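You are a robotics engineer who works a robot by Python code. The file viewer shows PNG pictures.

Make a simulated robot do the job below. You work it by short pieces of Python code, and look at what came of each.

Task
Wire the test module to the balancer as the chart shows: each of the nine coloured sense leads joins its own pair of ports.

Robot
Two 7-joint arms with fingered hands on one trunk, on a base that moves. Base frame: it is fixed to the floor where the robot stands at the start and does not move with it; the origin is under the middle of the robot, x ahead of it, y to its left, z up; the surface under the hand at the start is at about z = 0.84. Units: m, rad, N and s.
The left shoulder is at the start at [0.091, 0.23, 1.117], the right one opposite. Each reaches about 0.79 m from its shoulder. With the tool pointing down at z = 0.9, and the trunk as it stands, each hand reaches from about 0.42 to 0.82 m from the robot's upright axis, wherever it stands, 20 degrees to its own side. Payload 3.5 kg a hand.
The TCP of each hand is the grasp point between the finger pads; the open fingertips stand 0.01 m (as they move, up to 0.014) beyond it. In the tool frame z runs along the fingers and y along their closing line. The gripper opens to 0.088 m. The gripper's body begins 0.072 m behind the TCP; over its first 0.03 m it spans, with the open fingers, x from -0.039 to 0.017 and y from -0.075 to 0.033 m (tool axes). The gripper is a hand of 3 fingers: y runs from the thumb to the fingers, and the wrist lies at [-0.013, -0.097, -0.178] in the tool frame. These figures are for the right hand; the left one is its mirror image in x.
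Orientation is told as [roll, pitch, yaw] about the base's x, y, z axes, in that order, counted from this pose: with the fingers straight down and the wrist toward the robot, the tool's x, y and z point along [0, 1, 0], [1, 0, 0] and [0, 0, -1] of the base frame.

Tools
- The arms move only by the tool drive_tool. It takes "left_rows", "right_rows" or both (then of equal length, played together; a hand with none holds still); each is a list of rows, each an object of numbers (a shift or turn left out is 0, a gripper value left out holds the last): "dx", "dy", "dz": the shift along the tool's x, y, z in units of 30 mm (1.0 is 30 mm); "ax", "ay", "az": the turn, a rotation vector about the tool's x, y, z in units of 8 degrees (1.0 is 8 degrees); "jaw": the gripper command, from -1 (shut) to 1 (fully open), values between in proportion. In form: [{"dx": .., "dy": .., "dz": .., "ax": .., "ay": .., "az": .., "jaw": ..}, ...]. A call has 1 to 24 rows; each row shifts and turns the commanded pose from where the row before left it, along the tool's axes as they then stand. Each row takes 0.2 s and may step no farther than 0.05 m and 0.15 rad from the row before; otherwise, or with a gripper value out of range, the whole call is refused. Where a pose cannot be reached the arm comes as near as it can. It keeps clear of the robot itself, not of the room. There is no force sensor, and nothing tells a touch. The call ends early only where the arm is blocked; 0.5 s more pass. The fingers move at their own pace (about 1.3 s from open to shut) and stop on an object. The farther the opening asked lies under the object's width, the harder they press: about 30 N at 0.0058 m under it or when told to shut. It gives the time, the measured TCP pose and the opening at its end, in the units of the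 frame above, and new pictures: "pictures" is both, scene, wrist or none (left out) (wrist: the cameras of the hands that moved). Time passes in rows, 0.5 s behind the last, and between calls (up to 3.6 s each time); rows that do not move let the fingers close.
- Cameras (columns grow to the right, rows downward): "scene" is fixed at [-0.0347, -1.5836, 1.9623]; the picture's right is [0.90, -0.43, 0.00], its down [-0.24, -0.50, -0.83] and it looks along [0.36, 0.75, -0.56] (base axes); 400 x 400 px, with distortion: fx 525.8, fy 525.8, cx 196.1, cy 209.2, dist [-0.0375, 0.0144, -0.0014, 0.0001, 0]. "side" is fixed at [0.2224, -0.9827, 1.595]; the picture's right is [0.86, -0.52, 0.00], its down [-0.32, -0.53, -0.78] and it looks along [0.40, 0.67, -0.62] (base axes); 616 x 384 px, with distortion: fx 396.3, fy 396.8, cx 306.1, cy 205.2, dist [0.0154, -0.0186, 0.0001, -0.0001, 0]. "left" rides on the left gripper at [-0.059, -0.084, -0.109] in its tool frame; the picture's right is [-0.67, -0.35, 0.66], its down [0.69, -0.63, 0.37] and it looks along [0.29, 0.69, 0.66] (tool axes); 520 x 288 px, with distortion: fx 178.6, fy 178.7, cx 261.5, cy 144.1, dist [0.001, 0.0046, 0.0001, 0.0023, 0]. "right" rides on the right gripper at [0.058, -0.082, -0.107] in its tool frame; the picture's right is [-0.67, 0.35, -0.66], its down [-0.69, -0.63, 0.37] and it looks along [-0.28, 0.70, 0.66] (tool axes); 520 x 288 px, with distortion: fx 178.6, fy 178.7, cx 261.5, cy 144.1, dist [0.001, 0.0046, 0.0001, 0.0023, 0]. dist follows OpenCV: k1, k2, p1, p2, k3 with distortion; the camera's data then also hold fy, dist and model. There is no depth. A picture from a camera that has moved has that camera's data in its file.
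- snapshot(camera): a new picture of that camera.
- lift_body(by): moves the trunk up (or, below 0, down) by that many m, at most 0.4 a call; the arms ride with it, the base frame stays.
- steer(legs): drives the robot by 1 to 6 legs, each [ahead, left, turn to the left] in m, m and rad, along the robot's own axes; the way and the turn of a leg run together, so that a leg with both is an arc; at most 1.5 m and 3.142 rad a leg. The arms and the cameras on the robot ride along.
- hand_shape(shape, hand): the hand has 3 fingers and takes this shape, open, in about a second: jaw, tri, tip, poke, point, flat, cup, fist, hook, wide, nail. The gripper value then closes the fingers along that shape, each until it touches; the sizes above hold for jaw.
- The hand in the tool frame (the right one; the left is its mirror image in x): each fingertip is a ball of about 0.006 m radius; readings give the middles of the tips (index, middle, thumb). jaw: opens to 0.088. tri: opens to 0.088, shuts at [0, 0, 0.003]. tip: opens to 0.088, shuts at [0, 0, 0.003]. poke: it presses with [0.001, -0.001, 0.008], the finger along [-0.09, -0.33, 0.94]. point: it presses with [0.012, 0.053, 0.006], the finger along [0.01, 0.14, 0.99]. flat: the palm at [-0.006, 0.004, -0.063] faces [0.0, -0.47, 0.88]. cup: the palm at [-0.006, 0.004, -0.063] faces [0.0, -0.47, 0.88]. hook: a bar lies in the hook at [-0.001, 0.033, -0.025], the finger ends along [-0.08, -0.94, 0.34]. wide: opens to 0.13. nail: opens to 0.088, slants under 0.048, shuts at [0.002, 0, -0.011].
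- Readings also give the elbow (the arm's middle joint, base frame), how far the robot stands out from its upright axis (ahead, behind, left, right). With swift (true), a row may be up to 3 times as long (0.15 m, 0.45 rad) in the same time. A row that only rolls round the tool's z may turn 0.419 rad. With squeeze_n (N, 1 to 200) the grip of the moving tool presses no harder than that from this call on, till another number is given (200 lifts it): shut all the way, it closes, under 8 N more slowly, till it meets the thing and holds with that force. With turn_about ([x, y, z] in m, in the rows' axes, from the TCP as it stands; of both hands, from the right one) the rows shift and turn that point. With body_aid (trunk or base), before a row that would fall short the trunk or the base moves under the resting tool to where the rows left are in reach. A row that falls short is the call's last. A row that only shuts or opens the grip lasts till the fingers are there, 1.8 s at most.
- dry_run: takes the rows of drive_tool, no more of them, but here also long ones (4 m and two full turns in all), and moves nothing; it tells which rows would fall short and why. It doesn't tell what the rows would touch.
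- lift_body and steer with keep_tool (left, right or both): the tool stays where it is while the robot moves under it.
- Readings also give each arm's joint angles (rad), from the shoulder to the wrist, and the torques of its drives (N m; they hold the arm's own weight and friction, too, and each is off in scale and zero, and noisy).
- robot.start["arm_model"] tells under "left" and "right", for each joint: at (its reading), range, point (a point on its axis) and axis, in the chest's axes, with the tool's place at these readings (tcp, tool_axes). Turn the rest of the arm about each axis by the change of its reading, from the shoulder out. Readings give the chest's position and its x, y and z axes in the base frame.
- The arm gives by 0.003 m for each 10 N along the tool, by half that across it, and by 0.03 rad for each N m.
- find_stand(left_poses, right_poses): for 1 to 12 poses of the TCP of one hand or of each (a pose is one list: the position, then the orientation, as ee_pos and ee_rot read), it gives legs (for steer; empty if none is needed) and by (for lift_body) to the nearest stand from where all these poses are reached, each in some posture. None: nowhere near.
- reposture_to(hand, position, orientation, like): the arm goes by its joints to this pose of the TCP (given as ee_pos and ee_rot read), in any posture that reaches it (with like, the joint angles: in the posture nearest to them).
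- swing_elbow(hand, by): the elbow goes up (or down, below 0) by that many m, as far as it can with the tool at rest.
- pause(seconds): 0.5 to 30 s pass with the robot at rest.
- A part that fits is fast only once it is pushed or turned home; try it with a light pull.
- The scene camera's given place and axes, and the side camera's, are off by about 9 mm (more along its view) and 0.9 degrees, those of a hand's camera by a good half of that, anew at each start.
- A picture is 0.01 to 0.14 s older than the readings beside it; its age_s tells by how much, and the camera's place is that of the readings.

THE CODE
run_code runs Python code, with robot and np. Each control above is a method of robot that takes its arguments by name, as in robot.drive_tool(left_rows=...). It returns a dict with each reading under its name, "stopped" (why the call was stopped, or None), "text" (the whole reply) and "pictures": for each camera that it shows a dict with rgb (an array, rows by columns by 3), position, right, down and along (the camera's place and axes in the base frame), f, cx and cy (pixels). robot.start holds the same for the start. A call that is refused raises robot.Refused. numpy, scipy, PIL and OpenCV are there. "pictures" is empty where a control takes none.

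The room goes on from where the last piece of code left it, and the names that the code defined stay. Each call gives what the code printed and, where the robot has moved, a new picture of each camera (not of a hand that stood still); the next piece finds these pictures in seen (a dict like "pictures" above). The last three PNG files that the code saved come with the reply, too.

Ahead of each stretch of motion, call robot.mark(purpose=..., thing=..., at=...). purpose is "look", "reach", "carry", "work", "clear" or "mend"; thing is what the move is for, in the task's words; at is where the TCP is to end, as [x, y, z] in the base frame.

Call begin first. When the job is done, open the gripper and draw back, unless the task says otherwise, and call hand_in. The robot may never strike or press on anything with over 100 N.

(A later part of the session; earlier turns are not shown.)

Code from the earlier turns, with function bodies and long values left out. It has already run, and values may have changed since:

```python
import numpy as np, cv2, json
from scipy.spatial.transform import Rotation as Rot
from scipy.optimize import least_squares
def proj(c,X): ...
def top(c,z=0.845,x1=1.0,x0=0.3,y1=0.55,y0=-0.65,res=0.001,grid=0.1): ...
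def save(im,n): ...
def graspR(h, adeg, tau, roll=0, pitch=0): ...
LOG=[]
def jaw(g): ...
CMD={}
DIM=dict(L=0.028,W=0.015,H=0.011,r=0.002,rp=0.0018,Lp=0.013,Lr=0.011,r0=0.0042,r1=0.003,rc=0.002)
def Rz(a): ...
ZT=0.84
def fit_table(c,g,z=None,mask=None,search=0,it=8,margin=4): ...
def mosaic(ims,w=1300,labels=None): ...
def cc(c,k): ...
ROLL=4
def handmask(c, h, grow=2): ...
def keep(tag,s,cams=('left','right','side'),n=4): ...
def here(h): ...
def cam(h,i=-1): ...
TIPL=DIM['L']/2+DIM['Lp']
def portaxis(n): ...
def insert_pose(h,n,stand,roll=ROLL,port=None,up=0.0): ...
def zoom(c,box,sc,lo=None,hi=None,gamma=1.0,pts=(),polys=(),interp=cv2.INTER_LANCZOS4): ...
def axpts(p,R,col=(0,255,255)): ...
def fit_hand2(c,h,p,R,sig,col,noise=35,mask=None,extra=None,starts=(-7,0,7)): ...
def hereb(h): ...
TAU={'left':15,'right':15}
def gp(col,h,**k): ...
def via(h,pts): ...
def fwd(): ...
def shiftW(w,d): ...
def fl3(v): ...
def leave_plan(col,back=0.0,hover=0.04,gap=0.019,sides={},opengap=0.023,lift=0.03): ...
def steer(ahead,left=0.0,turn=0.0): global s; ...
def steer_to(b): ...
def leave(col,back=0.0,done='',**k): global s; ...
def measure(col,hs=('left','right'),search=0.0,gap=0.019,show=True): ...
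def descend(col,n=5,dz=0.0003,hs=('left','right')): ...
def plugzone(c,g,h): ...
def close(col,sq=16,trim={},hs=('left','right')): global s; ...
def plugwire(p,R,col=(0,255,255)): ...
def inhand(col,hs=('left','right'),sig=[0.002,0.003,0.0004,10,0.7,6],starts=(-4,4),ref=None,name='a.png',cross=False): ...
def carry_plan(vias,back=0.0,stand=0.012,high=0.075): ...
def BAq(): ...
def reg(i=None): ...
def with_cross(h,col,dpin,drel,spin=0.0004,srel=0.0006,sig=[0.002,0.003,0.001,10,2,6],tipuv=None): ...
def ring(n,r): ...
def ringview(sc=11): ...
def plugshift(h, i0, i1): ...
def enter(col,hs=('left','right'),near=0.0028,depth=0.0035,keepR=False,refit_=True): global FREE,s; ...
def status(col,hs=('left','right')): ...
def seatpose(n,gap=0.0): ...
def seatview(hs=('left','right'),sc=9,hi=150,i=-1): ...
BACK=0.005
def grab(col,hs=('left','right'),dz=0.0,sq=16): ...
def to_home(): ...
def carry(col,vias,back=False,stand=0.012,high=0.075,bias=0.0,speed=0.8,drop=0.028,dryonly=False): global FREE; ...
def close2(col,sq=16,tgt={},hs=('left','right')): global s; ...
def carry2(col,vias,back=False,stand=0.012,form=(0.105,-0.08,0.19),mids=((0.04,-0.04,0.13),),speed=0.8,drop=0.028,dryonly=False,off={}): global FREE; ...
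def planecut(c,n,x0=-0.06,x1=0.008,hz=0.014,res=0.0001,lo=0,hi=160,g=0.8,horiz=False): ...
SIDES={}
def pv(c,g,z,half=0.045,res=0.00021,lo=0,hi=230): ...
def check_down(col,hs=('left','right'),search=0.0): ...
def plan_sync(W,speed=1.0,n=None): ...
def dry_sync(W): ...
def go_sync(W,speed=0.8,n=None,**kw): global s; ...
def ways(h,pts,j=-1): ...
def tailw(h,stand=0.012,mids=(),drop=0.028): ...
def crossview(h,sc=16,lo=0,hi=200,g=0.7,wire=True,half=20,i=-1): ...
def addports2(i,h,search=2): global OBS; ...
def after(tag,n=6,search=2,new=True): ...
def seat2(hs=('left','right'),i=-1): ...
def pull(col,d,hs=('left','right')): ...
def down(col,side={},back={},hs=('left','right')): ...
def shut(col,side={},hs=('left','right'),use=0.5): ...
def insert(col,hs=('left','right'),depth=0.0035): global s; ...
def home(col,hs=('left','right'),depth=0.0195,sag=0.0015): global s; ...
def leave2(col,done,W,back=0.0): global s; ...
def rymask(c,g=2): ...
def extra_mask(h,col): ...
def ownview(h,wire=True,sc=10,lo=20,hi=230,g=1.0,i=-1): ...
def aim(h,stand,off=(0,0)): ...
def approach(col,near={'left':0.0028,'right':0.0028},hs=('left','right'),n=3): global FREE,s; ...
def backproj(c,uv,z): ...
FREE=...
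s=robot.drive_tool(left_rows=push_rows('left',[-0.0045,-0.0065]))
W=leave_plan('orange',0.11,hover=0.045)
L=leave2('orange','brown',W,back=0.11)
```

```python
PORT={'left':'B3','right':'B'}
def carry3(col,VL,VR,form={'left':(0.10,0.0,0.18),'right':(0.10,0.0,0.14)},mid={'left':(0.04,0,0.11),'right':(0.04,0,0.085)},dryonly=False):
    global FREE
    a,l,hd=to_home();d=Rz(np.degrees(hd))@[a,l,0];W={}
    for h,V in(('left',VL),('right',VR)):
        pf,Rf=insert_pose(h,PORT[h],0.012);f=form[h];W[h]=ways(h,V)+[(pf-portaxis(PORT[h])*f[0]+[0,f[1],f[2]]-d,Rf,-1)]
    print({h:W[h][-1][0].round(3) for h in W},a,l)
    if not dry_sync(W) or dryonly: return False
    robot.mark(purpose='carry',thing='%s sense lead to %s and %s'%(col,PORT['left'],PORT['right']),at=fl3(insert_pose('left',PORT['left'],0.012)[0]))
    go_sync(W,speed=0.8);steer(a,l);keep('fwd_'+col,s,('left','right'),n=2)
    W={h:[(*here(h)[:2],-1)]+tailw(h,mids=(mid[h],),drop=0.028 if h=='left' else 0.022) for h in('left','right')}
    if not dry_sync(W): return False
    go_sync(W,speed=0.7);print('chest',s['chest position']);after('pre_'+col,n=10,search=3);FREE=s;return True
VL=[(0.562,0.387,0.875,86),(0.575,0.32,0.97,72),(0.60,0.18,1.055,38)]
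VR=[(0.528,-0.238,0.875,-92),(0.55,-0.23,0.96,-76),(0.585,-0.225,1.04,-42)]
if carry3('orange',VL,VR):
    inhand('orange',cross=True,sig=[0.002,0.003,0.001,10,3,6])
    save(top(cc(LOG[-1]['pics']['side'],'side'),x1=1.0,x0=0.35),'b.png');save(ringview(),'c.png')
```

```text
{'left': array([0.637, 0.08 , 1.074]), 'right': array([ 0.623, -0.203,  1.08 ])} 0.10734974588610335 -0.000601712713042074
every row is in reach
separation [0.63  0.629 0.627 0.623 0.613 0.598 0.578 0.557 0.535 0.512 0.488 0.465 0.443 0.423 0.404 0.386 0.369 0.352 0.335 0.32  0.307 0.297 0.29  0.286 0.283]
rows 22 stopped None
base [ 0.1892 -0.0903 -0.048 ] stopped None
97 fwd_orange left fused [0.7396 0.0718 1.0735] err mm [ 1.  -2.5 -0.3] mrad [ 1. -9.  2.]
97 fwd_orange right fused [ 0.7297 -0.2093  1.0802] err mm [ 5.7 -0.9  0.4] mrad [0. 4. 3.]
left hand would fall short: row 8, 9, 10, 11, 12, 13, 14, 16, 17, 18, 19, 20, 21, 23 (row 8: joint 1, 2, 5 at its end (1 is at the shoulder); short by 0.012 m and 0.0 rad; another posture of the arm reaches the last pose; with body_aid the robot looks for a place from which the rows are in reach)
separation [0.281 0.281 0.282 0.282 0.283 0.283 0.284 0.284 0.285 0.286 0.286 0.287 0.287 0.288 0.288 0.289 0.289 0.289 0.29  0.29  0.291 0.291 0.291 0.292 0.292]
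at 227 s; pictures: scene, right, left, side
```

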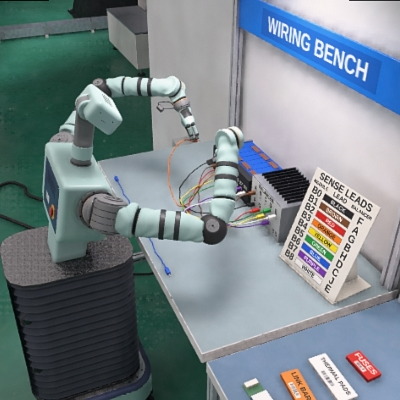

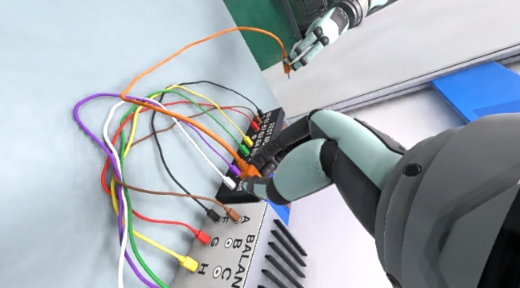

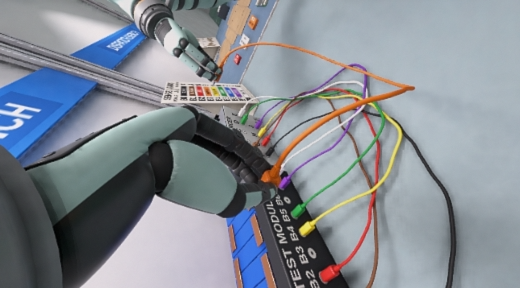

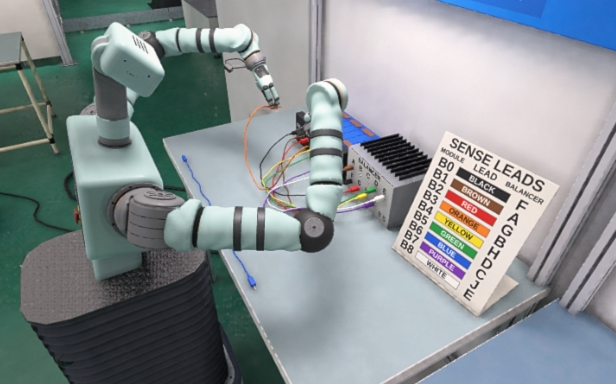

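```python
print(s['left_joint angles'],s['left_elbow'],s['chest position'])
for i in(35,36,46,47,59,60,68,88,96): print(i,LOG[i]['tag'],LOG[i]['s']['left_joint angles'],LOG[i]['s']['left_elbow'])
print([j['range'] for j in robot.start['arm_model']['left']['joints']] if 'joints' in robot.start['arm_model']['left'] else robot.start['arm_model']['left'])
for mid in[(0.04,0,0.11),(0.07,0,0.09),(0.02,0,0.13),(0.05,-0.03,0.1),(0.05,0.04,0.1)]:
    W={'left':[(*here('left')[:2],-1)]+tailw('left',mids=(mid,))};print(mid);dry_sync(W)
```

```text
[-1.007, 2.447, 1.442, 1.491, 2.852, -1.204, -0.876] [0.4582, 0.3323, 1.223] [0.2276, -0.0944, 1.0937]
35 fwd_yellow [1.471, 1.129, -0.965, 1.321, 2.468, -1.424, -0.778] [0.5355, 0.3278, 1.109]
36 pre_yellow [1.372, 0.923, -0.984, 1.241, 2.264, -1.243, -0.859] [0.5589, 0.2866, 1.0549]
46 fwd_purple [1.756, 0.754, -0.908, 1.562, 2.121, -1.421, -0.044] [0.5925, 0.2101, 1.1455]
47 pre_purple [1.375, 0.658, -0.84, 1.197, 1.995, -1.299, -0.651] [0.582, 0.2174, 1.0285]
59 sweep_green [1.361, 2.567, -1.246, 2.435, 1.862, -0.705, 0.314] [0.174, 0.3696, 1.2458]
60 pre_green [1.314, 0.817, -0.822, 1.25, 2.117, -1.33, -0.744] [0.568, 0.2655, 1.0317]
68 pre_white [1.321, 0.51, -0.67, 1.21, 1.792, -1.405, -0.504] [0.583, 0.1875, 1.0006]
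88 pre2_brown [1.159, 0.949, -0.581, 1.15, 2.229, -1.553, -0.883] [0.5352, 0.3155, 1.0228]
96 shut_orange [0.396, 2.004, -0.735, 2.072, 0.84, -0.576, 1.253] [0.2251, 0.4282, 1.1967]
{'at': [2.39093, 1.00164, -1.2247, 1.60902, 2.40227, -2.14187, 1.8949], 'range': [[-1.15192, 2.96706], [-0.40143, 2.56563], [-2.56563, 2.56563], [0.03491, 2.51327], [-2.86234, 2.86234], [-2.86234, 2.86234], [-3.00197, 3.00197]], 'point': [[0.0366, 0.1739, 0.0006], [0.0501, 0.2311, 0.0335], [0.097, 0.272, 0.099], [0.2112, 0.3417, 0.2645], [0.2396, 0.2712, 0.3231], [0.2677, 0.0958, 0.402], [0.3093, 0.0957, 0.366]], 'axis': [[0.0007, -0.9556, -0.2948], [-0.7331, -0.201, 0.6497], [-0.519, -0.4521, -0.7255], [0.8388, -0.1058, -0.5341], [-0.1448, 0.9023, -0.4061], [-0.9154, 0.2752, -0.2939], [-0.7562, 0.0012, 0.6544]], 'slides': [False, False, False, False, False, False, False], 'tcp': [0.3998, 0.0828, 0.2485], 'tool_axes': [[-0.0001, 1.0, -0.002], [0.9777, 0.0005, 0.2101], [0.2101, -0.0019, -0.9777]]}
(0.04, 0, 0.11)
left hand would fall short: row 8, 9, 10, 11, 12, 13, 14, 16, 17, 18, 19, 20, 21, 23 (row 8: joint 1, 2, 5 at its end (1 is at the shoulder); short by 0.012 m and 0.0 rad; another posture of the arm reaches the last pose; with body_aid the robot looks for a place from which the rows are in reach)
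(0.07, 0, 0.09)
left hand would fall short: row 12, 13, 14, 15, 16, 17, 18, 19, 20, 21, 23 (row 12: joint 1, 2, 5 at its end (1 is at the shoulder); short by 0.013 m and 0.017 rad; another posture of the arm reaches the last pose; with body_aid the robot looks for a place from which the rows are in reach)
(0.02, 0, 0.13)
left hand would fall short: row 6, 7, 8, 9, 10, 11, 14, 17, 19, 20, 21, 23 (row 6: joint 1, 2, 5 at its end (1 is at the shoulder); short by 0.009 m and 0.0 rad; another posture of the arm reaches the last pose; with body_aid the robot looks for a place from which the rows are in reach)
(0.05, -0.03, 0.1)
left hand would fall short: row 7, 8, 9, 10, 11, 12, 13, 15, 17, 18, 19, 20, 21, 23 (row 7: joint 1, 2 at its end (1 is at the shoulder); short by 0.006 m and 0.0 rad; another posture of the arm reaches the last pose; with body_aid the robot looks for a place from which the rows are in reach)
(0.05, 0.04, 0.1)
left hand would fall short: row 8, 10, 12, 15, 16, 17, 18, 19, 20, 21, 23 (row 8: joint 1, 5 at its end (1 is at the shoulder); short by 0.013 m and 0.017 rad; another posture of the arm reaches the last pose; with body_aid the robot looks for a place from which the rows are in reach)
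at 227 s; pictures: scene, side
```

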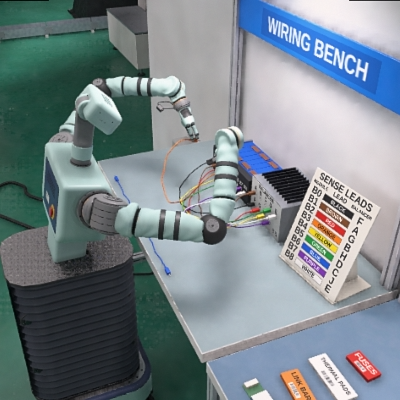

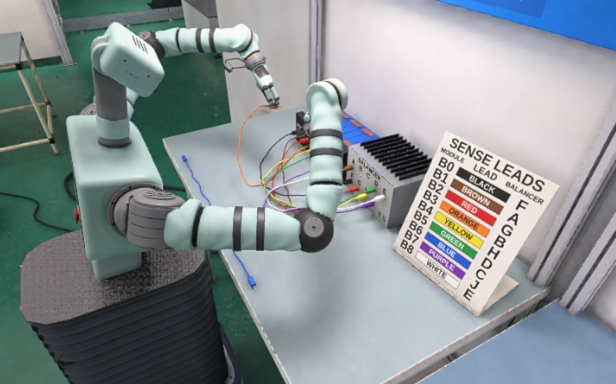

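```python
AM=robot.start['arm_model']['left'];RNG=np.array(AM['range'])
def fkl(q,st=None):
    st=st or s;Rm=np.eye(3);t=np.zeros(3);pts=[]
    for k in range(7):
        a=np.array(AM['axis'][k]);o=np.array(AM['point'][k]);pts.append(Rm@o+t);Rk=Rot.from_rotvec(a/np.linalg.norm(a)*(q[k]-AM['at'][k])).as_matrix();t=Rm@(o-Rk@o)+t;Rm=Rm@Rk
    A=np.array(st['chest axes']).T;c=np.array(st['chest position'])
    return c+A@(Rm@np.array(AM['tcp'])+t),A@Rm@np.array(AM['tool_axes']).T,[c+A@p for p in pts]
q0=np.array(s['left_joint angles']);p,R,pts=fkl(q0);print(p,s['left_ee_pos'],pts[3],s['left_elbow'])
pc,Rc_=here('left')[:2]
def ikl(p,R,q,w=1e-3):
    f=lambda x:np.r_[(fkl(x)[0]-p),Rot.from_matrix(fkl(x)[1]@R.T).as_rotvec()*0.3,w*(x-q)]
    return least_squares(f,np.clip(q,RNG[:,0]+.06,RNG[:,1]-.06),bounds=(RNG[:,0]+.05,RNG[:,1]-.05)).x
for goal in(pc,pc+[0.02,0,-0.02]):
  for seed in([1.47,1.13,-0.965,1.32,2.47,-1.42,-0.78],[1.2,1.4,-0.8,1.45,2.6,-1.3,-0.8],[0.8,1.5,-0.4,1.45,2.7,-1.3,-0.8],[1.7,1.3,-1.3,1.45,2.7,-1.2,-0.8]):
    q1=ikl(goal,Rc_,np.array(seed));P=[fkl(q0+(q1-q0)*t) for t in np.linspace(0,1,11)];D=np.array([x[0]-pc for x in P]);ang=[np.degrees(Rot.from_matrix(x[1]@Rc_.T).magnitude()) for x in P]
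    print(q1.round(2),'elbow',P[-1][2][3].round(3),'end err',np.linalg.norm(P[-1][0]-goal).round(4),'max dev',D[np.linalg.norm(D,axis=1).argmax()].round(3),'turn %.0f'%max(ang))
```

```text
[0.7359 0.0717 1.0779] [0.7384, 0.0735, 1.073] [0.4609 0.3312 1.2244] [0.4582, 0.3323, 1.223]
[ 1.59  1.32 -0.93  1.67  2.53 -1.42 -0.51] elbow [0.5   0.357 1.154] end err 0.0 max dev [-0.03   0.235  0.054] turn 29
[ 1.55  1.31 -0.87  1.67  2.51 -1.45 -0.48] elbow [0.503 0.356 1.146] end err 0.0 max dev [-0.031  0.236  0.054] turn 30
[ 1.43  1.23 -0.67  1.66  2.45 -1.58 -0.38] elbow [0.512 0.351 1.119] end err 0.0 max dev [-0.038  0.243  0.053] turn 30
[ 1.83  1.39 -1.29  1.68  2.64 -1.26 -0.67] elbow [0.487 0.356 1.193] end err 0.0 max dev [-0.023  0.23   0.052] turn 30
[ 1.56  1.27 -0.94  1.6   2.5  -1.41 -0.57] elbow [0.51  0.349 1.143] end err 0.0 max dev [-0.024  0.251  0.044] turn 31
[ 1.52  1.26 -0.89  1.6   2.48 -1.44 -0.54] elbow [0.512 0.349 1.135] end err 0.0 max dev [-0.025  0.253  0.044] turn 31
[ 1.41  1.18 -0.69  1.59  2.41 -1.57 -0.45] elbow [0.521 0.343 1.108] end err 0.0 max dev [-0.032  0.261  0.044] turn 31
[ 1.79  1.34 -1.3   1.61  2.62 -1.24 -0.73] elbow [0.499 0.349 1.184] end err 0.0 max dev [-0.016  0.244  0.041] turn 31
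at 227 s; pictures: none, as the robot has not moved
```

```python
goal=np.array(s['left_ee_pos'])+[0.01,0,-0.01];q1=ikl(goal,Rc_,np.array([1.47,1.13,-0.965,1.32,2.47,-1.42,-0.78]))
robot.mark(purpose='mend',thing='orange sense lead',at=fl3(goal))
try:
    s=robot.reposture_to(hand='left',position=[float(v) for v in goal],orientation=list(s['left_ee_rot']),like=[float(v) for v in q1])
    print(s['stopped'],s['left_joint angles'],s['left_fingertips'],s['time']);CMD['left']=(goal,Rc_,-1)
    keep('repost_orange',s,n=3)
    W={h:[(*here(h)[:2],-1)]+tailw(h,mids=({'left':(0.04,0,0.11),'right':(0.04,0,0.085)}[h],),drop=0.028 if h=='left' else 0.022) for h in('left','right')};dry_sync(W)
except robot.Refused as e: print('refused',e)
```

```text
refused it found no way there; nothing moved
at 227 s; pictures: scene, side
```

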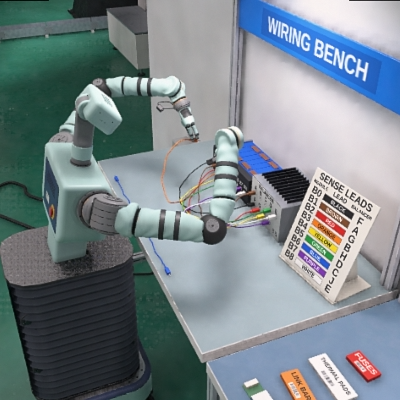

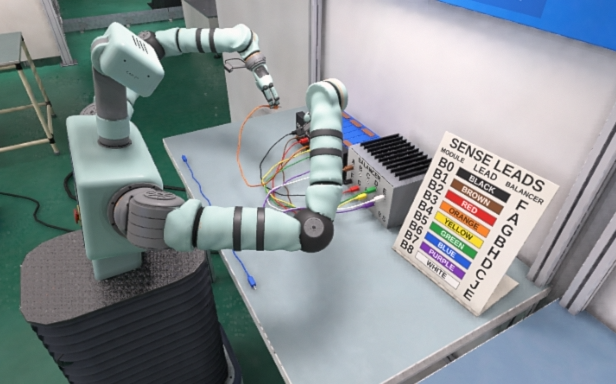

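```python
pr=here('right')[0];res=[]
for dx in(-0.08,-0.04,0):
  for dy in(0.05,0.10,0.15):
    for dz in(-0.04,0.0):
      for yaw in(0,20):
        goal=pc+[dx,dy,dz];Rg=Rz(yaw)@Rc_
        q1=ikl(goal,Rg,np.array([1.5,1.45,-0.965,1.7,2.45,-1.35,-0.4]));T=np.linspace(0,1,15);P=np.array([fkl(q0+(q1-q0)*t)[0] for t in T]);D=P-(P[0]+T[:,None]*(P[-1]-P[0]))
        res.append((np.linalg.norm(D,axis=1).max(),np.linalg.norm(P-pr,axis=1).max(),P[:,2].min(),np.linalg.norm(np.diff(P,axis=0),axis=1).sum()+np.linalg.norm(goal-insert_pose('left','B3',0.012)[0]),dx,dy,dz,yaw,q1))
for r in sorted([r for r in res if r[0]<0.185],key=lambda r:r[3])[:10]: print(np.round(r[:8],3),r[8].round(2))
```

```text
[ 0.129  0.462  1.033  0.562 -0.08   0.1   -0.04  20.   ] [ 1.4   1.89 -1.    2.11  2.45 -1.   -0.52]
[ 0.109  0.476  1.033  0.569 -0.08   0.15  -0.04   0.   ] [ 0.69  1.76 -0.25  1.82  2.81 -1.46 -0.89]
[ 0.15   0.453  1.033  0.573 -0.08   0.05  -0.04  20.   ] [ 1.42  1.75 -0.94  2.18  2.26 -1.01 -0.24]
[ 0.128  0.46   1.073  0.575 -0.08   0.1    0.    20.   ] [ 1.47  1.87 -0.94  2.06  2.53 -1.14 -0.43]
[ 0.155  0.483  1.033  0.577 -0.04   0.1   -0.04  20.   ] [ 1.38  1.75 -0.95  1.96  2.41 -1.08 -0.49]
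[ 0.14   0.47   1.033  0.581 -0.08   0.1   -0.04   0.   ] [ 1.34  1.79 -0.94  1.95  2.75 -1.26 -0.89]
[ 0.119  0.485  1.033  0.588 -0.08   0.15  -0.04  20.   ] [ 1.42  1.98 -1.1   2.02  2.62 -1.04 -0.75]
[ 0.148  0.451  1.073  0.588 -0.08   0.05   0.    20.   ] [ 1.51  1.74 -0.9   2.12  2.36 -1.14 -0.19]
[ 0.114  0.48   1.073  0.589 -0.08   0.15   0.    20.   ] [ 0.54  1.57  0.21  1.91  2.49 -1.6  -0.25]
[ 0.158  0.459  1.033  0.59  -0.08   0.05  -0.04   0.   ] [ 1.36  1.67 -0.88  2.02  2.6  -1.21 -0.69]
at 227 s; pictures: none, as the robot has not moved
```

```python
def rpy(R):
    R00=np.array([[0,1,0],[1,0,0],[0,0,-1.]]).T;return Rot.from_matrix(R@R00.T).as_euler('xyz')
print(rpy(Rc_),s['left_ee_rot'])
goal=pc+[-0.075,0.06,-0.04];Rg=Rz(17)@Rc_;q1=ikl(goal,Rg,np.array([1.5,1.45,-0.965,1.7,2.45,-1.35,-0.4]));print(q1)
robot.mark(purpose='mend',thing='orange sense lead',at=fl3(goal))
try:
    s=robot.reposture_to(hand='left',position=[float(v) for v in goal],orientation=[float(v) for v in rpy(Rg)],like=[float(v) for v in q1])
    print(s['stopped'],s['left_joint angles'],s['left_fingertips'],s['time']);CMD['left']=(goal,Rg,-1)
    keep('repost_orange',s,n=3)
    W={h:[(*here(h)[:2],-1)]+tailw(h,mids=({'left':(0.06,0.01,0.105),'right':(0.05,0,0.09)}[h],),drop=0.028 if h=='left' else 0.022) for h in('left','right')};dry_sync(W)
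except robot.Refused as e: print('refused',e)
```

```text
[ 0.2684 -0.068  -1.6208] [0.268, -0.066, -1.618]
[ 1.4071  1.7586 -0.9406  2.1263  2.3504 -1.0299 -0.3803]
refused it found no way there; nothing moved
at 227 s; pictures: scene, side
```

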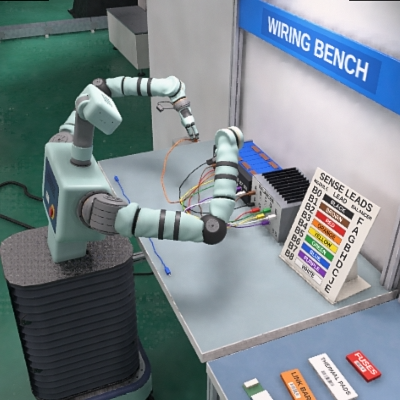

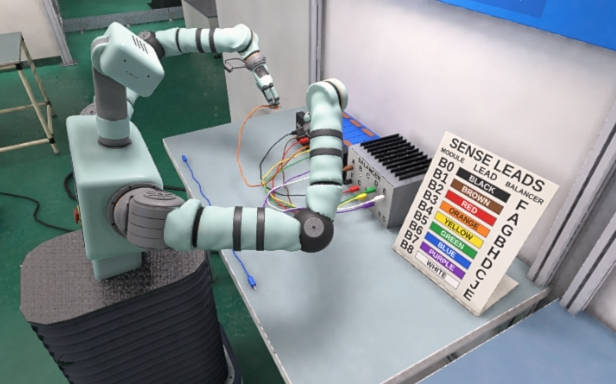

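```python
ok=[]
pf,Rf=insert_pose('left','B3',-0.02)
for v in[(0.66,0.14,1.04,15),(0.64,0.20,1.04,20),(0.62,0.25,1.04,35),(0.66,0.28,1.0,40),(0.66,0.33,0.98,65),(0.60,0.20,1.0,30),(0.62,0.15,0.98,20),(0.70,0.25,0.97,30),(0.74,0.22,0.98,20),(0.58,0.22,1.08,45),(0.68,0.18,0.96,10)]:
    W={'left':ways('left',[v,(0.75,0.11,0.98,5)])+tailw('left')+[(pf,Rf,-1)]}
    rows,_=plan_sync(W,n=24);t=robot.dry_run(**rows)['text'];print(v,t.split('\n')[0][:170])
```

```text
(0.66, 0.14, 1.04, 15) left hand would fall short: row 16, 17, 18, 19, 20, 21, 22, 23, 24 (row 16: joint 1, 2, 5 at its end (1 is at the shoulder); short by 0.021 m and 0.035 rad; another postu
(0.64, 0.2, 1.04, 20) left hand would fall short: row 17, 18, 19, 20, 21, 22, 23, 24 (row 17: joint 1, 2, 5 at its end (1 is at the shoulder); short by 0.018 m and 0.035 rad; another posture o
(0.62, 0.25, 1.04, 35) left hand would fall short: row 18, 19, 20, 21, 22, 23, 24 (row 18: joint 1, 5 at its end (1 is at the shoulder); short by 0.029 m and 0.035 rad; another posture of the a
(0.66, 0.28, 1.0, 40) left hand would fall short: row 18, 19, 20, 21, 22, 23, 24 (row 18: joint 1, 2, 5 at its end (1 is at the shoulder); short by 0.023 m and 0.035 rad; another posture of th
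(0.66, 0.33, 0.98, 65) left hand would fall short: row 19, 20, 21, 22, 23, 24 (row 19: joint 1, 2, 5 at its end (1 is at the shoulder); short by 0.022 m and 0.035 rad; another posture of the ar
(0.6, 0.2, 1.0, 30) left hand would fall short: row 17, 18, 19, 20, 21, 22, 23, 24 (row 17: joint 1, 5 at its end (1 is at the shoulder); short by 0.008 m and 0.017 rad; another posture of t
(0.62, 0.15, 0.98, 20) left hand would fall short: row 17, 18, 19, 20, 21, 22, 23, 24 (row 17: joint 1, 2, 5 at its end (1 is at the shoulder); short by 0.026 m and 0.035 rad; another posture o
(0.7, 0.25, 0.97, 30) left hand would fall short: row 17, 18, 19, 20, 21, 22, 23, 24 (row 17: joint 1, 2, 5 at its end (1 is at the shoulder); short by 0.01 m and 0.017 rad; another posture of
(0.74, 0.22, 0.98, 20) left hand would fall short: row 17, 18, 19, 20, 21, 22, 23, 24 (row 17: joint 1, 2, 5 at its end (1 is at the shoulder); short by 0.025 m and 0.035 rad; another posture o
(0.58, 0.22, 1.08, 45) left hand would fall short: row 18, 19, 20, 21, 22, 23, 24 (row 18: joint 1, 2, 5 at its end (1 is at the shoulder); short by 0.013 m and 0.017 rad; another posture of th
(0.68, 0.18, 0.96, 10) left hand would fall short: row 16, 17, 18, 19, 20, 21, 22, 23, 24 (row 16: joint 1, 2, 5 at its end (1 is at the shoulder); short by 0.009 m and 0.017 rad; another postu
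at 227 s; pictures: scene, side
```

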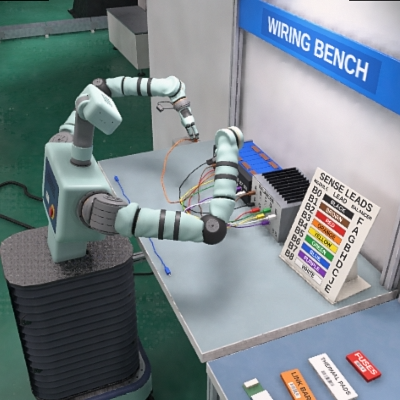

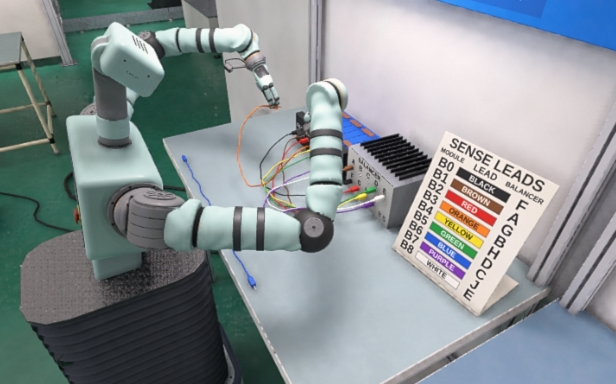

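```python
qe=ikl(pc+[0.0,0.01,-0.03],Rc_,np.array([1.47,1.13,-0.965,1.32,2.47,-1.42,-0.78]))
done=False
for t in(0.7,0.6,0.5):
    qm=q0+(qe-q0)*t;qm[3]+=0.18;pm,Rm,_=fkl(qm)
    P=np.array([fkl(q0+(qm-q0)*u)[0] for u in np.linspace(0,1,11)]);D=P-(P[0]+np.linspace(0,1,11)[:,None]*(P[-1]-P[0]))
    print(t,qm.round(2),pm.round(3),'dev %.3f'%np.linalg.norm(D,axis=1).max(),'sep %.3f'%np.linalg.norm(P-pr,axis=1).max(),'zmin %.3f'%P[:,2].min(),rpy(Rm).round(2))
    robot.mark(purpose='mend',thing='orange sense lead',at=fl3(pm))
    try:
        s=robot.reposture_to(hand='left',position=[float(v) for v in pm],orientation=[float(v) for v in rpy(Rm)],like=[float(v) for v in qm]);done=True
        print(s['stopped'],s['left_joint angles'],s['left_fingertips'],s['time']);CMD['left']=(pm,Rm,-1);keep('repost_orange',s,n=3);break
    except robot.Refused as e: print('refused',e)
```

```text
0.7 [ 0.75  1.68 -0.21  1.82  2.6  -1.31 -0.67] [0.695 0.209 1.053] dev 0.125 sep 0.479 zmin 1.053 [ 0.31 -0.14 -1.4 ]
refused it found no way there; nothing moved
0.6 [ 0.5   1.79  0.02  1.8   2.64 -1.3  -0.7 ] [0.688 0.241 1.071] dev 0.089 sep 0.474 zmin 1.071 [ 0.34 -0.1  -1.33]
None [0.471, 1.765, 0.073, 1.806, 2.618, -1.319, -0.665] [[-0.0035, 0.0084, 0.0035], [0.0085, 0.0086, 0.0022], [-0.0001, -0.0102, 0.0026]] 230.4
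98 repost_orange left fused [0.6883 0.2404 1.0709] err mm [ 0.5 -1.   0.3] mrad [-2.  0. -0.]
98 repost_orange right fused [ 0.7295 -0.2088  1.0803] err mm [ 5.5 -0.5  0.5] mrad [0. 5. 2.]
at 231 s; pictures: scene, left, side
```

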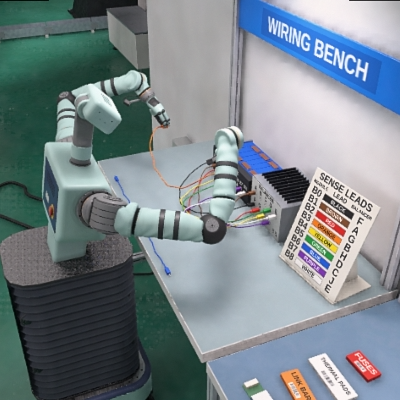

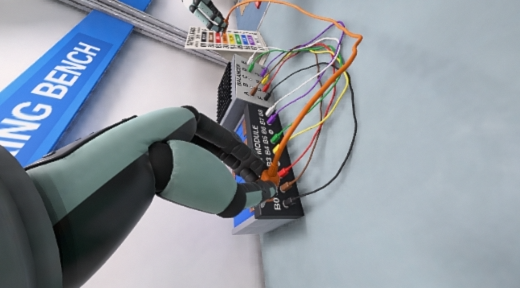

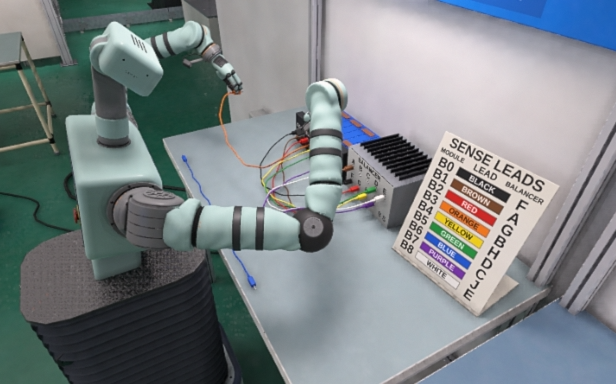

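```python
W={h:[(*here(h)[:2],-1)]+tailw(h,mids=({'left':(0.075,0.04,0.115),'right':(0.055,0,0.095)}[h],),drop=0.028 if h=='left' else 0.022) for h in('left','right')}
W2={h:W[h]+[(*insert_pose(h,PORT[h],-0.022),-1)] for h in W}
if dry_sync(W2):
    robot.mark(purpose='carry',thing='orange sense lead to B3 and B',at=fl3(W['left'][-1][0]))
    go_sync(W,speed=0.7);print('chest',s['chest position'],s['left_joint angles']);after('pre_orange',n=10,search=3);FREE=s
    inhand('orange',cross=True,sig=[0.002,0.003,0.001,10,3,6])
    save(top(cc(LOG[-1]['pics']['side'],'side'),x1=1.0,x0=0.35),'b.png');save(ringview(),'c.png')
```

```text
every row is in reach
separation [0.451 0.448 0.442 0.433 0.423 0.409 0.395 0.38  0.367 0.354 0.343 0.332 0.323 0.314 0.307 0.3   0.295 0.292 0.29  0.291 0.292 0.292 0.293 0.293 0.293]
rows 15 stopped None
chest [0.2281, -0.0934, 1.0936] [1.208, 0.836, -0.602, 1.185, 2.14, -1.531, -0.801]
99 pre_orange left fused [0.8445 0.0685 0.8942] err mm [-0.1 -0.   0.4] mrad [-2.  2.  3.]
99 pre_orange right fused [ 0.83   -0.219   0.9397] err mm [ 0.4  0.1 -0.1] mrad [-2.  1.  3.]
ports left B3(-0.4,-0.9)
ports right B6(-0.0,-0.4) B(-0.2,-0.3) C(-0.4,-0.1)
left B3 tip along/left/up mm [-11.85   0.64   0.05] axis yaw/pitch deg [ 0.2 -0.1]
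right B tip along/left/up mm [-11.11   0.35  -0.04] axis yaw/pitch deg [ 0.2 -0. ]
left gap 0.0085 [[-0.0076, 0.0094, 0.002], [0.009, 0.0046, 0.0002], [-0.0035, -0.0106, 0.0028]]
left x [-1.8   2.74 -0.61 12.39  3.33  8.72  0.54] tipsd [0.68 1.21 1.17] rms 4.7 in tool [ 1.2 -4.6  6.6] [ 0.946 -0.157  0.285] tip [27.1 -8.9 14.4]
right gap 0.0083 [[0.0061, 0.0096, 0.003], [-0.0091, 0.0109, 0.0028], [-0.0003, -0.0114, 0.0023]]
right x [ 0.68 -0.55  0.03  3.93 -0.44 -1.54  0.13] tipsd [0.76 1.05 1.22] rms 4.0 in tool [-3.9 -2.2  6.5] [-0.966  0.004  0.259] tip [-30.4  -2.1  13.6]
at 236 s; pictures: scene, right, left, side, a.png, b.png, c.png
```

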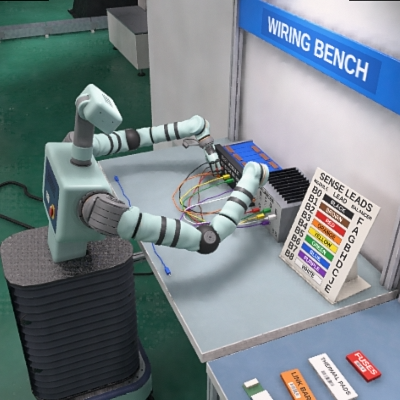

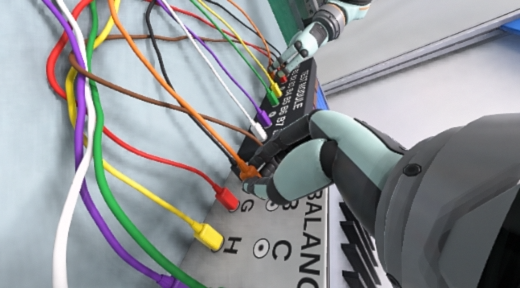

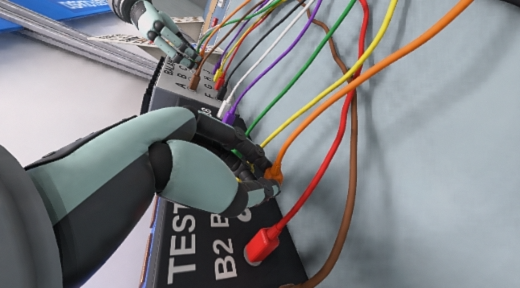

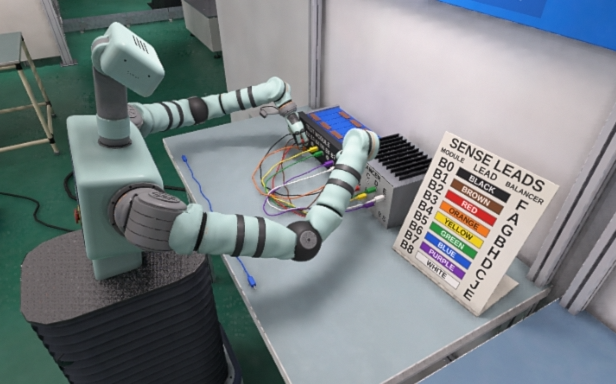

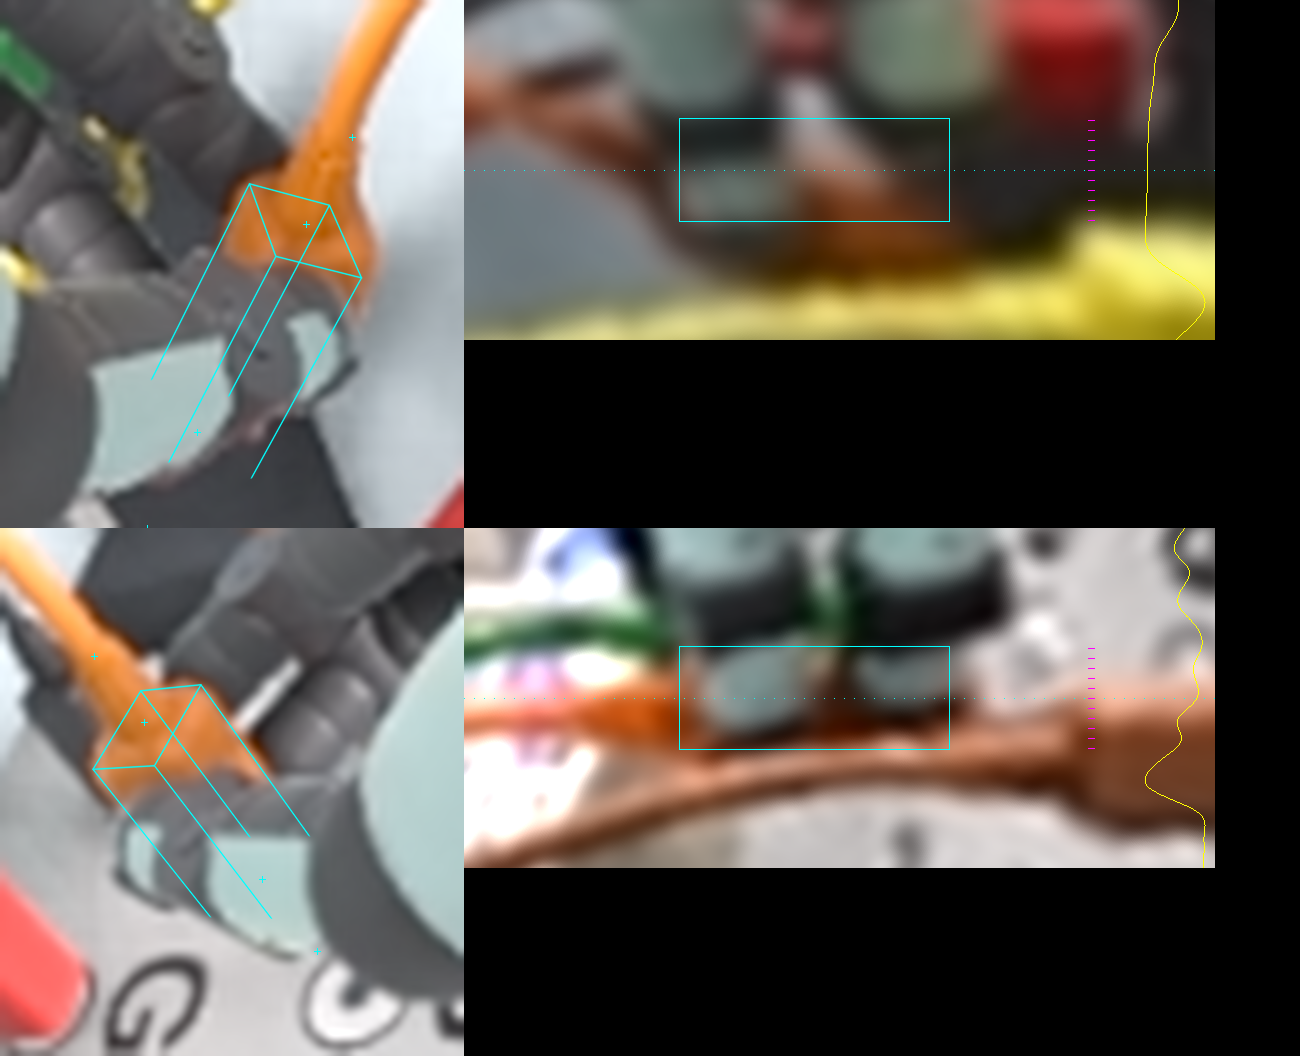

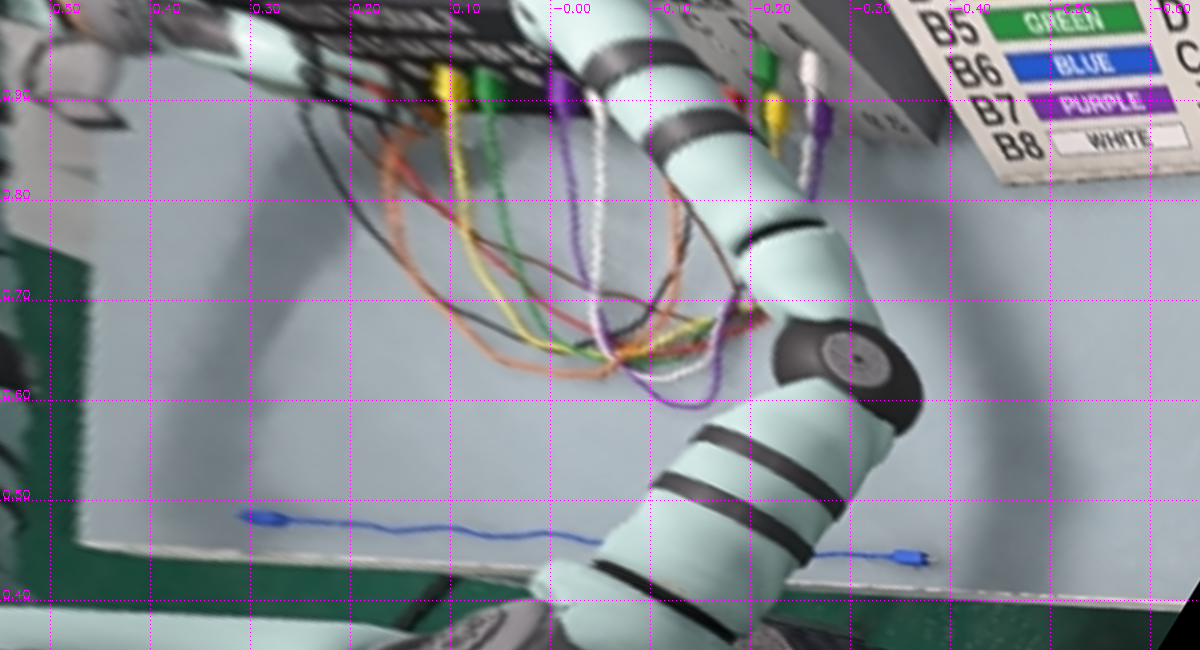

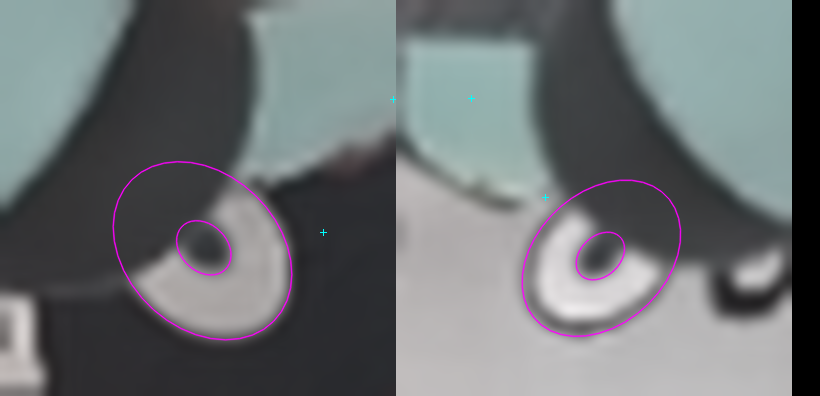

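```python
p,R,_=here('left');q=np.array([0.803,0.067,0.861]);Rq=graspR('left',0,15,4)
robot.mark(purpose='mend',thing='orange sense lead',at=fl3(q))
go_sync({'left':[(p,R,-1),(np.array([0.818,0.068,0.888]),R,-1),(q,Rq,-1)]},n=5)
s=robot.drive_tool(left_rows=[dict(jaw=jaw(0.021))]);CMD['left']=(q,Rq,jaw(0.021))
L=keep('setdown_orange',s);print(s['left_fingertips'],s['right_fingertips'])
c=cam('left');g,F,e=fit_table(c,np.array([0.808,0.068,0.]),mask=handmask(c,'left'),margin=4,search=0.006);print(g,e)
save(mosaic([zoom(c,(220,130,320,230),6,0,200,0.8,polys=plugwire(np.r_[g[:2],ZT+0.005],Rz(g[2]))),zoom(c,(220,130,320,230),6,0,200,0.8),zoom(cam('right'),(230,35,300,105),9,0,220,0.9,polys=plugwire(np.r_[g[:2],ZT+0.005],Rz(g[2])))]),'a.png')
```

```text
rows 5 stopped None
100 setdown_orange left fused [0.8033 0.0682 0.8595] err mm [ 0.3  1.2 -1.5] mrad [ 2. -0. -7.]
100 setdown_orange right fused [ 0.8304 -0.2192  0.939 ] err mm [ 0.8 -0.  -0.8] mrad [-2.  1.  3.]
[[-0.0049, 0.0167, 0.0024], [0.0094, 0.0192, 0.004], [-0.0002, -0.0173, 0.0021]] [[0.0061, 0.0096, 0.003], [-0.0094, 0.0086, 0.0034], [0.0004, -0.0116, 0.0025]]
[ 0.8068  0.0709 -0.4912] 8.943473785264084
at 238 s; pictures: scene, left, side, a.png
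```

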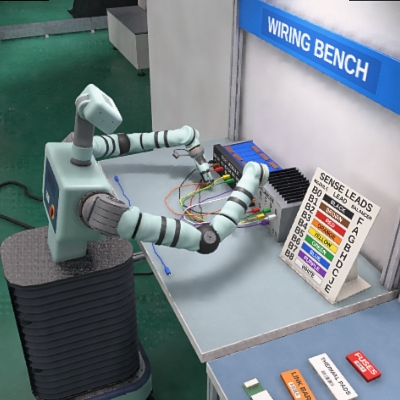

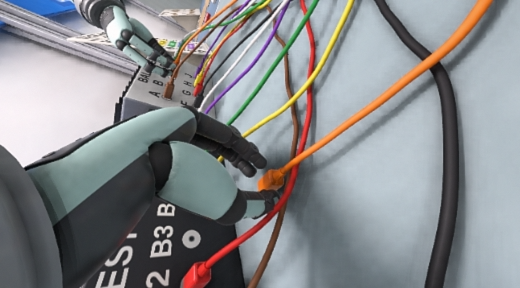

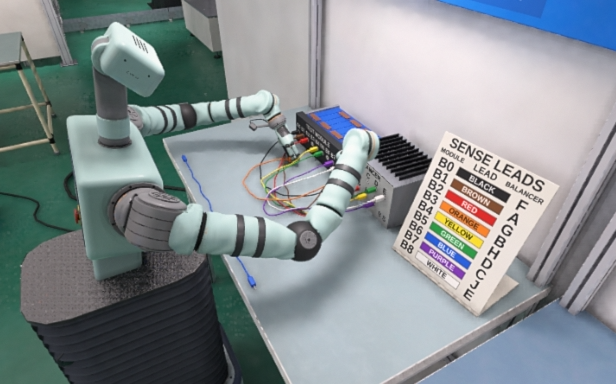

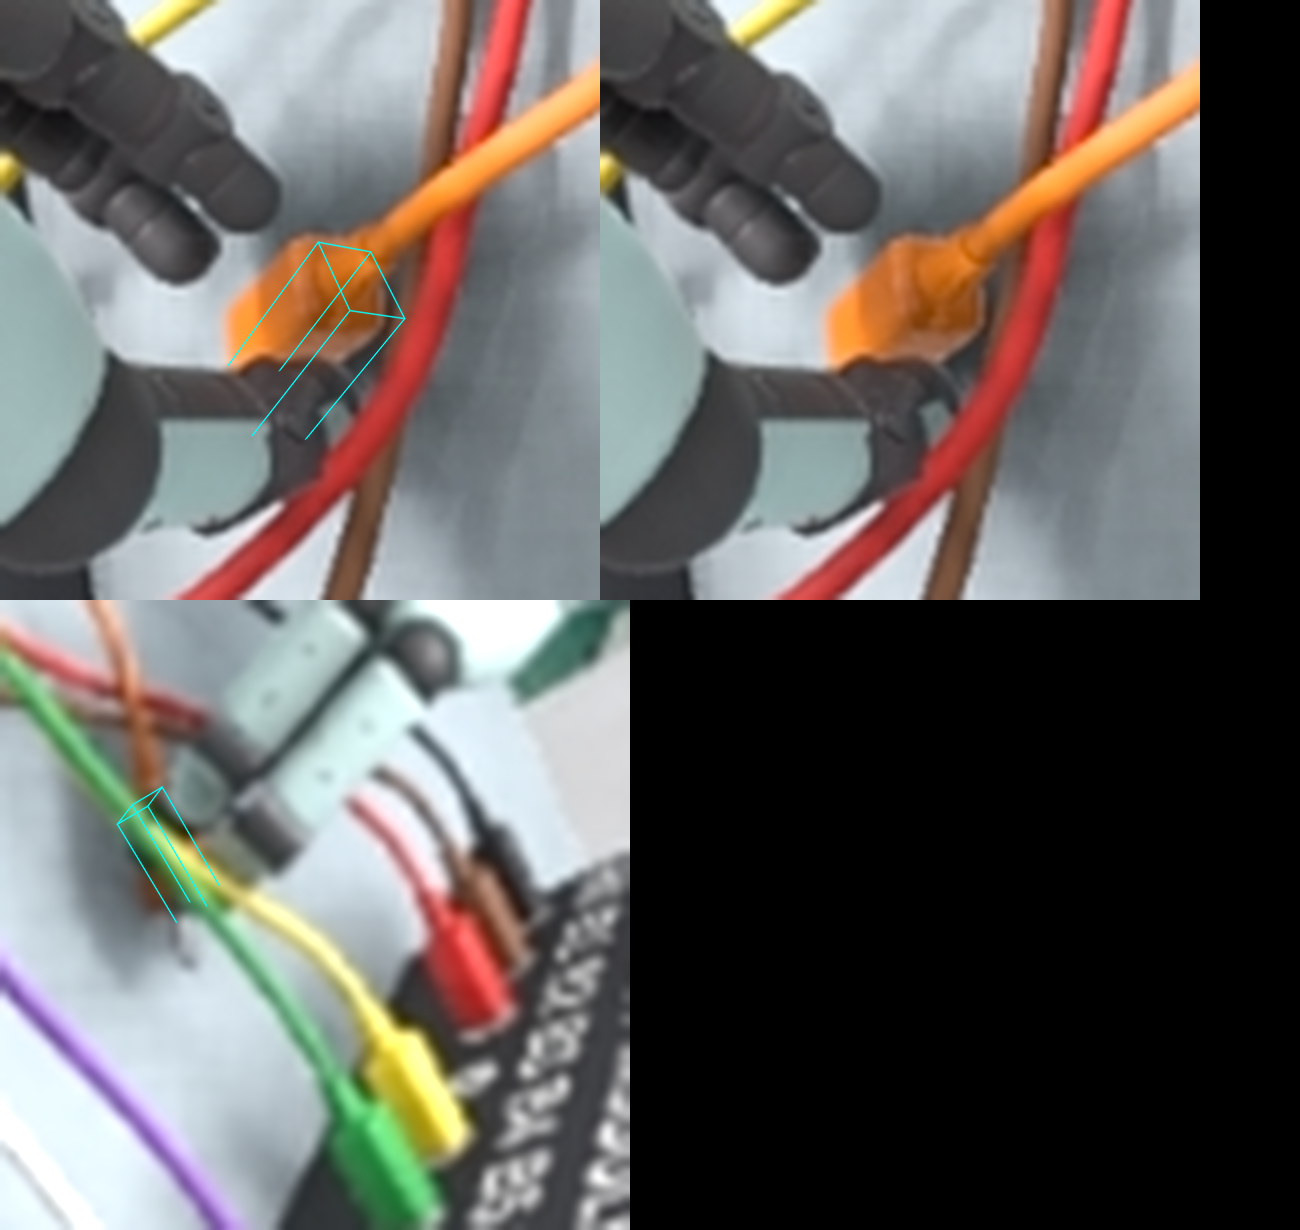

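```python
c=cam('left');I=c['f32'];rm=cv2.dilate(((I[...,0]>2.6*I[...,1])&(I[...,1]<1.35*I[...,2])&(I[...,0]>70)).astype(np.uint8),np.ones((3,3)))>0
tm=np.zeros((288,520),np.uint8);cv2.fillPoly(tm,[np.array([[230,186],[250,190],[259,190.5],[263,188],[272,189],[277,191],[282,200],[275,215],[230,225]]).astype(np.int32)],1);tm=tm>0
def contact(p,R):
    cs=np.array([[x,y,z] for x in(-.0115,.0115) for y in(-.0045,.0045) for z in(-.0031,.0031)])@R.T+p
    return np.array([(min(cs[:,2].min()-0.002,(p+R[:,0]*(TIPL-.0015))[2]-0.0015)-ZT)/0.0004])
out=[]
for az,pit in[(-20,0),(-15,8),(-25,5),(-10,12)]:
    R0_=Rz(az)@Rot.from_euler('y',pit,degrees=True).as_matrix();p0=np.array([0.807,0.0665,ZT+0.0054+0.012*np.sin(np.radians(pit))])
    p,R,d=fit_hand2(c,'left',p0,R0_,[0.004,0.004,0.003,15,10,12],'orange',starts=(0,),noise=20,mask=tm|rm,extra=contact)
    e=Rot.from_matrix(R).as_euler('ZYX',degrees=True);print(p,e.round(1),'rms %.2f'%d['rms']);out.append((d['rms'],p,R))
_,p,R=min(out,key=lambda o:o[0]);PO=(p,R)
save(mosaic([zoom(c,(240,150,300,210),10,0,200,0.8,polys=plugwire(p,R),pts=axpts(p,R)),zoom(cam('right'),(230,40,275,85),13,0,220,0.9,polys=plugwire(p,R),pts=axpts(p,R))]),'a.png')
```

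```text
[0.8054 0.0682 0.8499] [-20.2   9.2   6.2] rms 4.44
[0.805  0.0687 0.8504] [-20.5   9.6   6.8] rms 4.45
[0.8053 0.0684 0.8501] [-20.3   9.4   6.6] rms 4.47
[0.8052 0.0686 0.8502] [-20.3   9.8   6.6] rms 4.49
at 238 s; pictures: a.png
```

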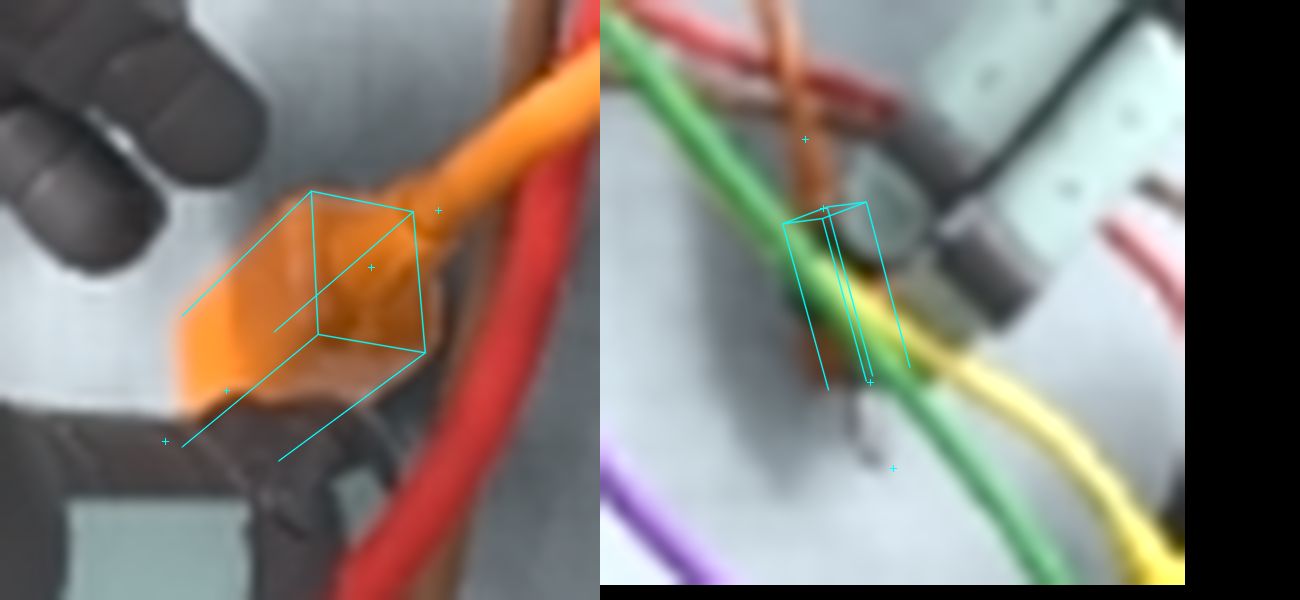

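```python
import inspect
print(TAU,ROLL,BACK,TIPL,DIM,SIDES)
p,R=PO
c=cam('left')
ims=[zoom(c,(222,130,312,220),7,0,200,0.8,polys=plugwire(p,R)),zoom(c,(222,130,312,220),7,0,200,0.8)]
c2=cam('right');u=proj(c2,p)
ims+=[zoom(c2,(u[0]-30,u[1]-30,u[0]+30,u[1]+30),10,0,200,0.8,polys=plugwire(p,R)),zoom(c2,(u[0]-30,u[1]-30,u[0]+30,u[1]+30),10,0,200,0.8)]
save(mosaic(ims),'a.png')
save(LOG[-1]['pics']['side']['rgb'],'b.png')
print(s['left_joint angles'],s['left_fingertips'],s['left_elbow'])
```

```text
{'left': 15, 'right': 15} 4 0.005 0.0274 {'L': 0.027, 'W': 0.0131, 'H': 0.0103, 'r': 0.002, 'rp': 0.0015, 'Lp': 0.0139, 'Lr': 0.0104, 'r0': 0.004, 'r1': 0.00285, 'rc': 0.00215} {}
[1.038, 0.908, -0.59, 1.45, 2.025, -1.386, -0.716] [[-0.0049, 0.0167, 0.0024], [0.0094, 0.0192, 0.004], [-0.0002, -0.0173, 0.0021]] [0.519, 0.3129, 0.9845]
at 238 s; pictures: a.png, b.png
```

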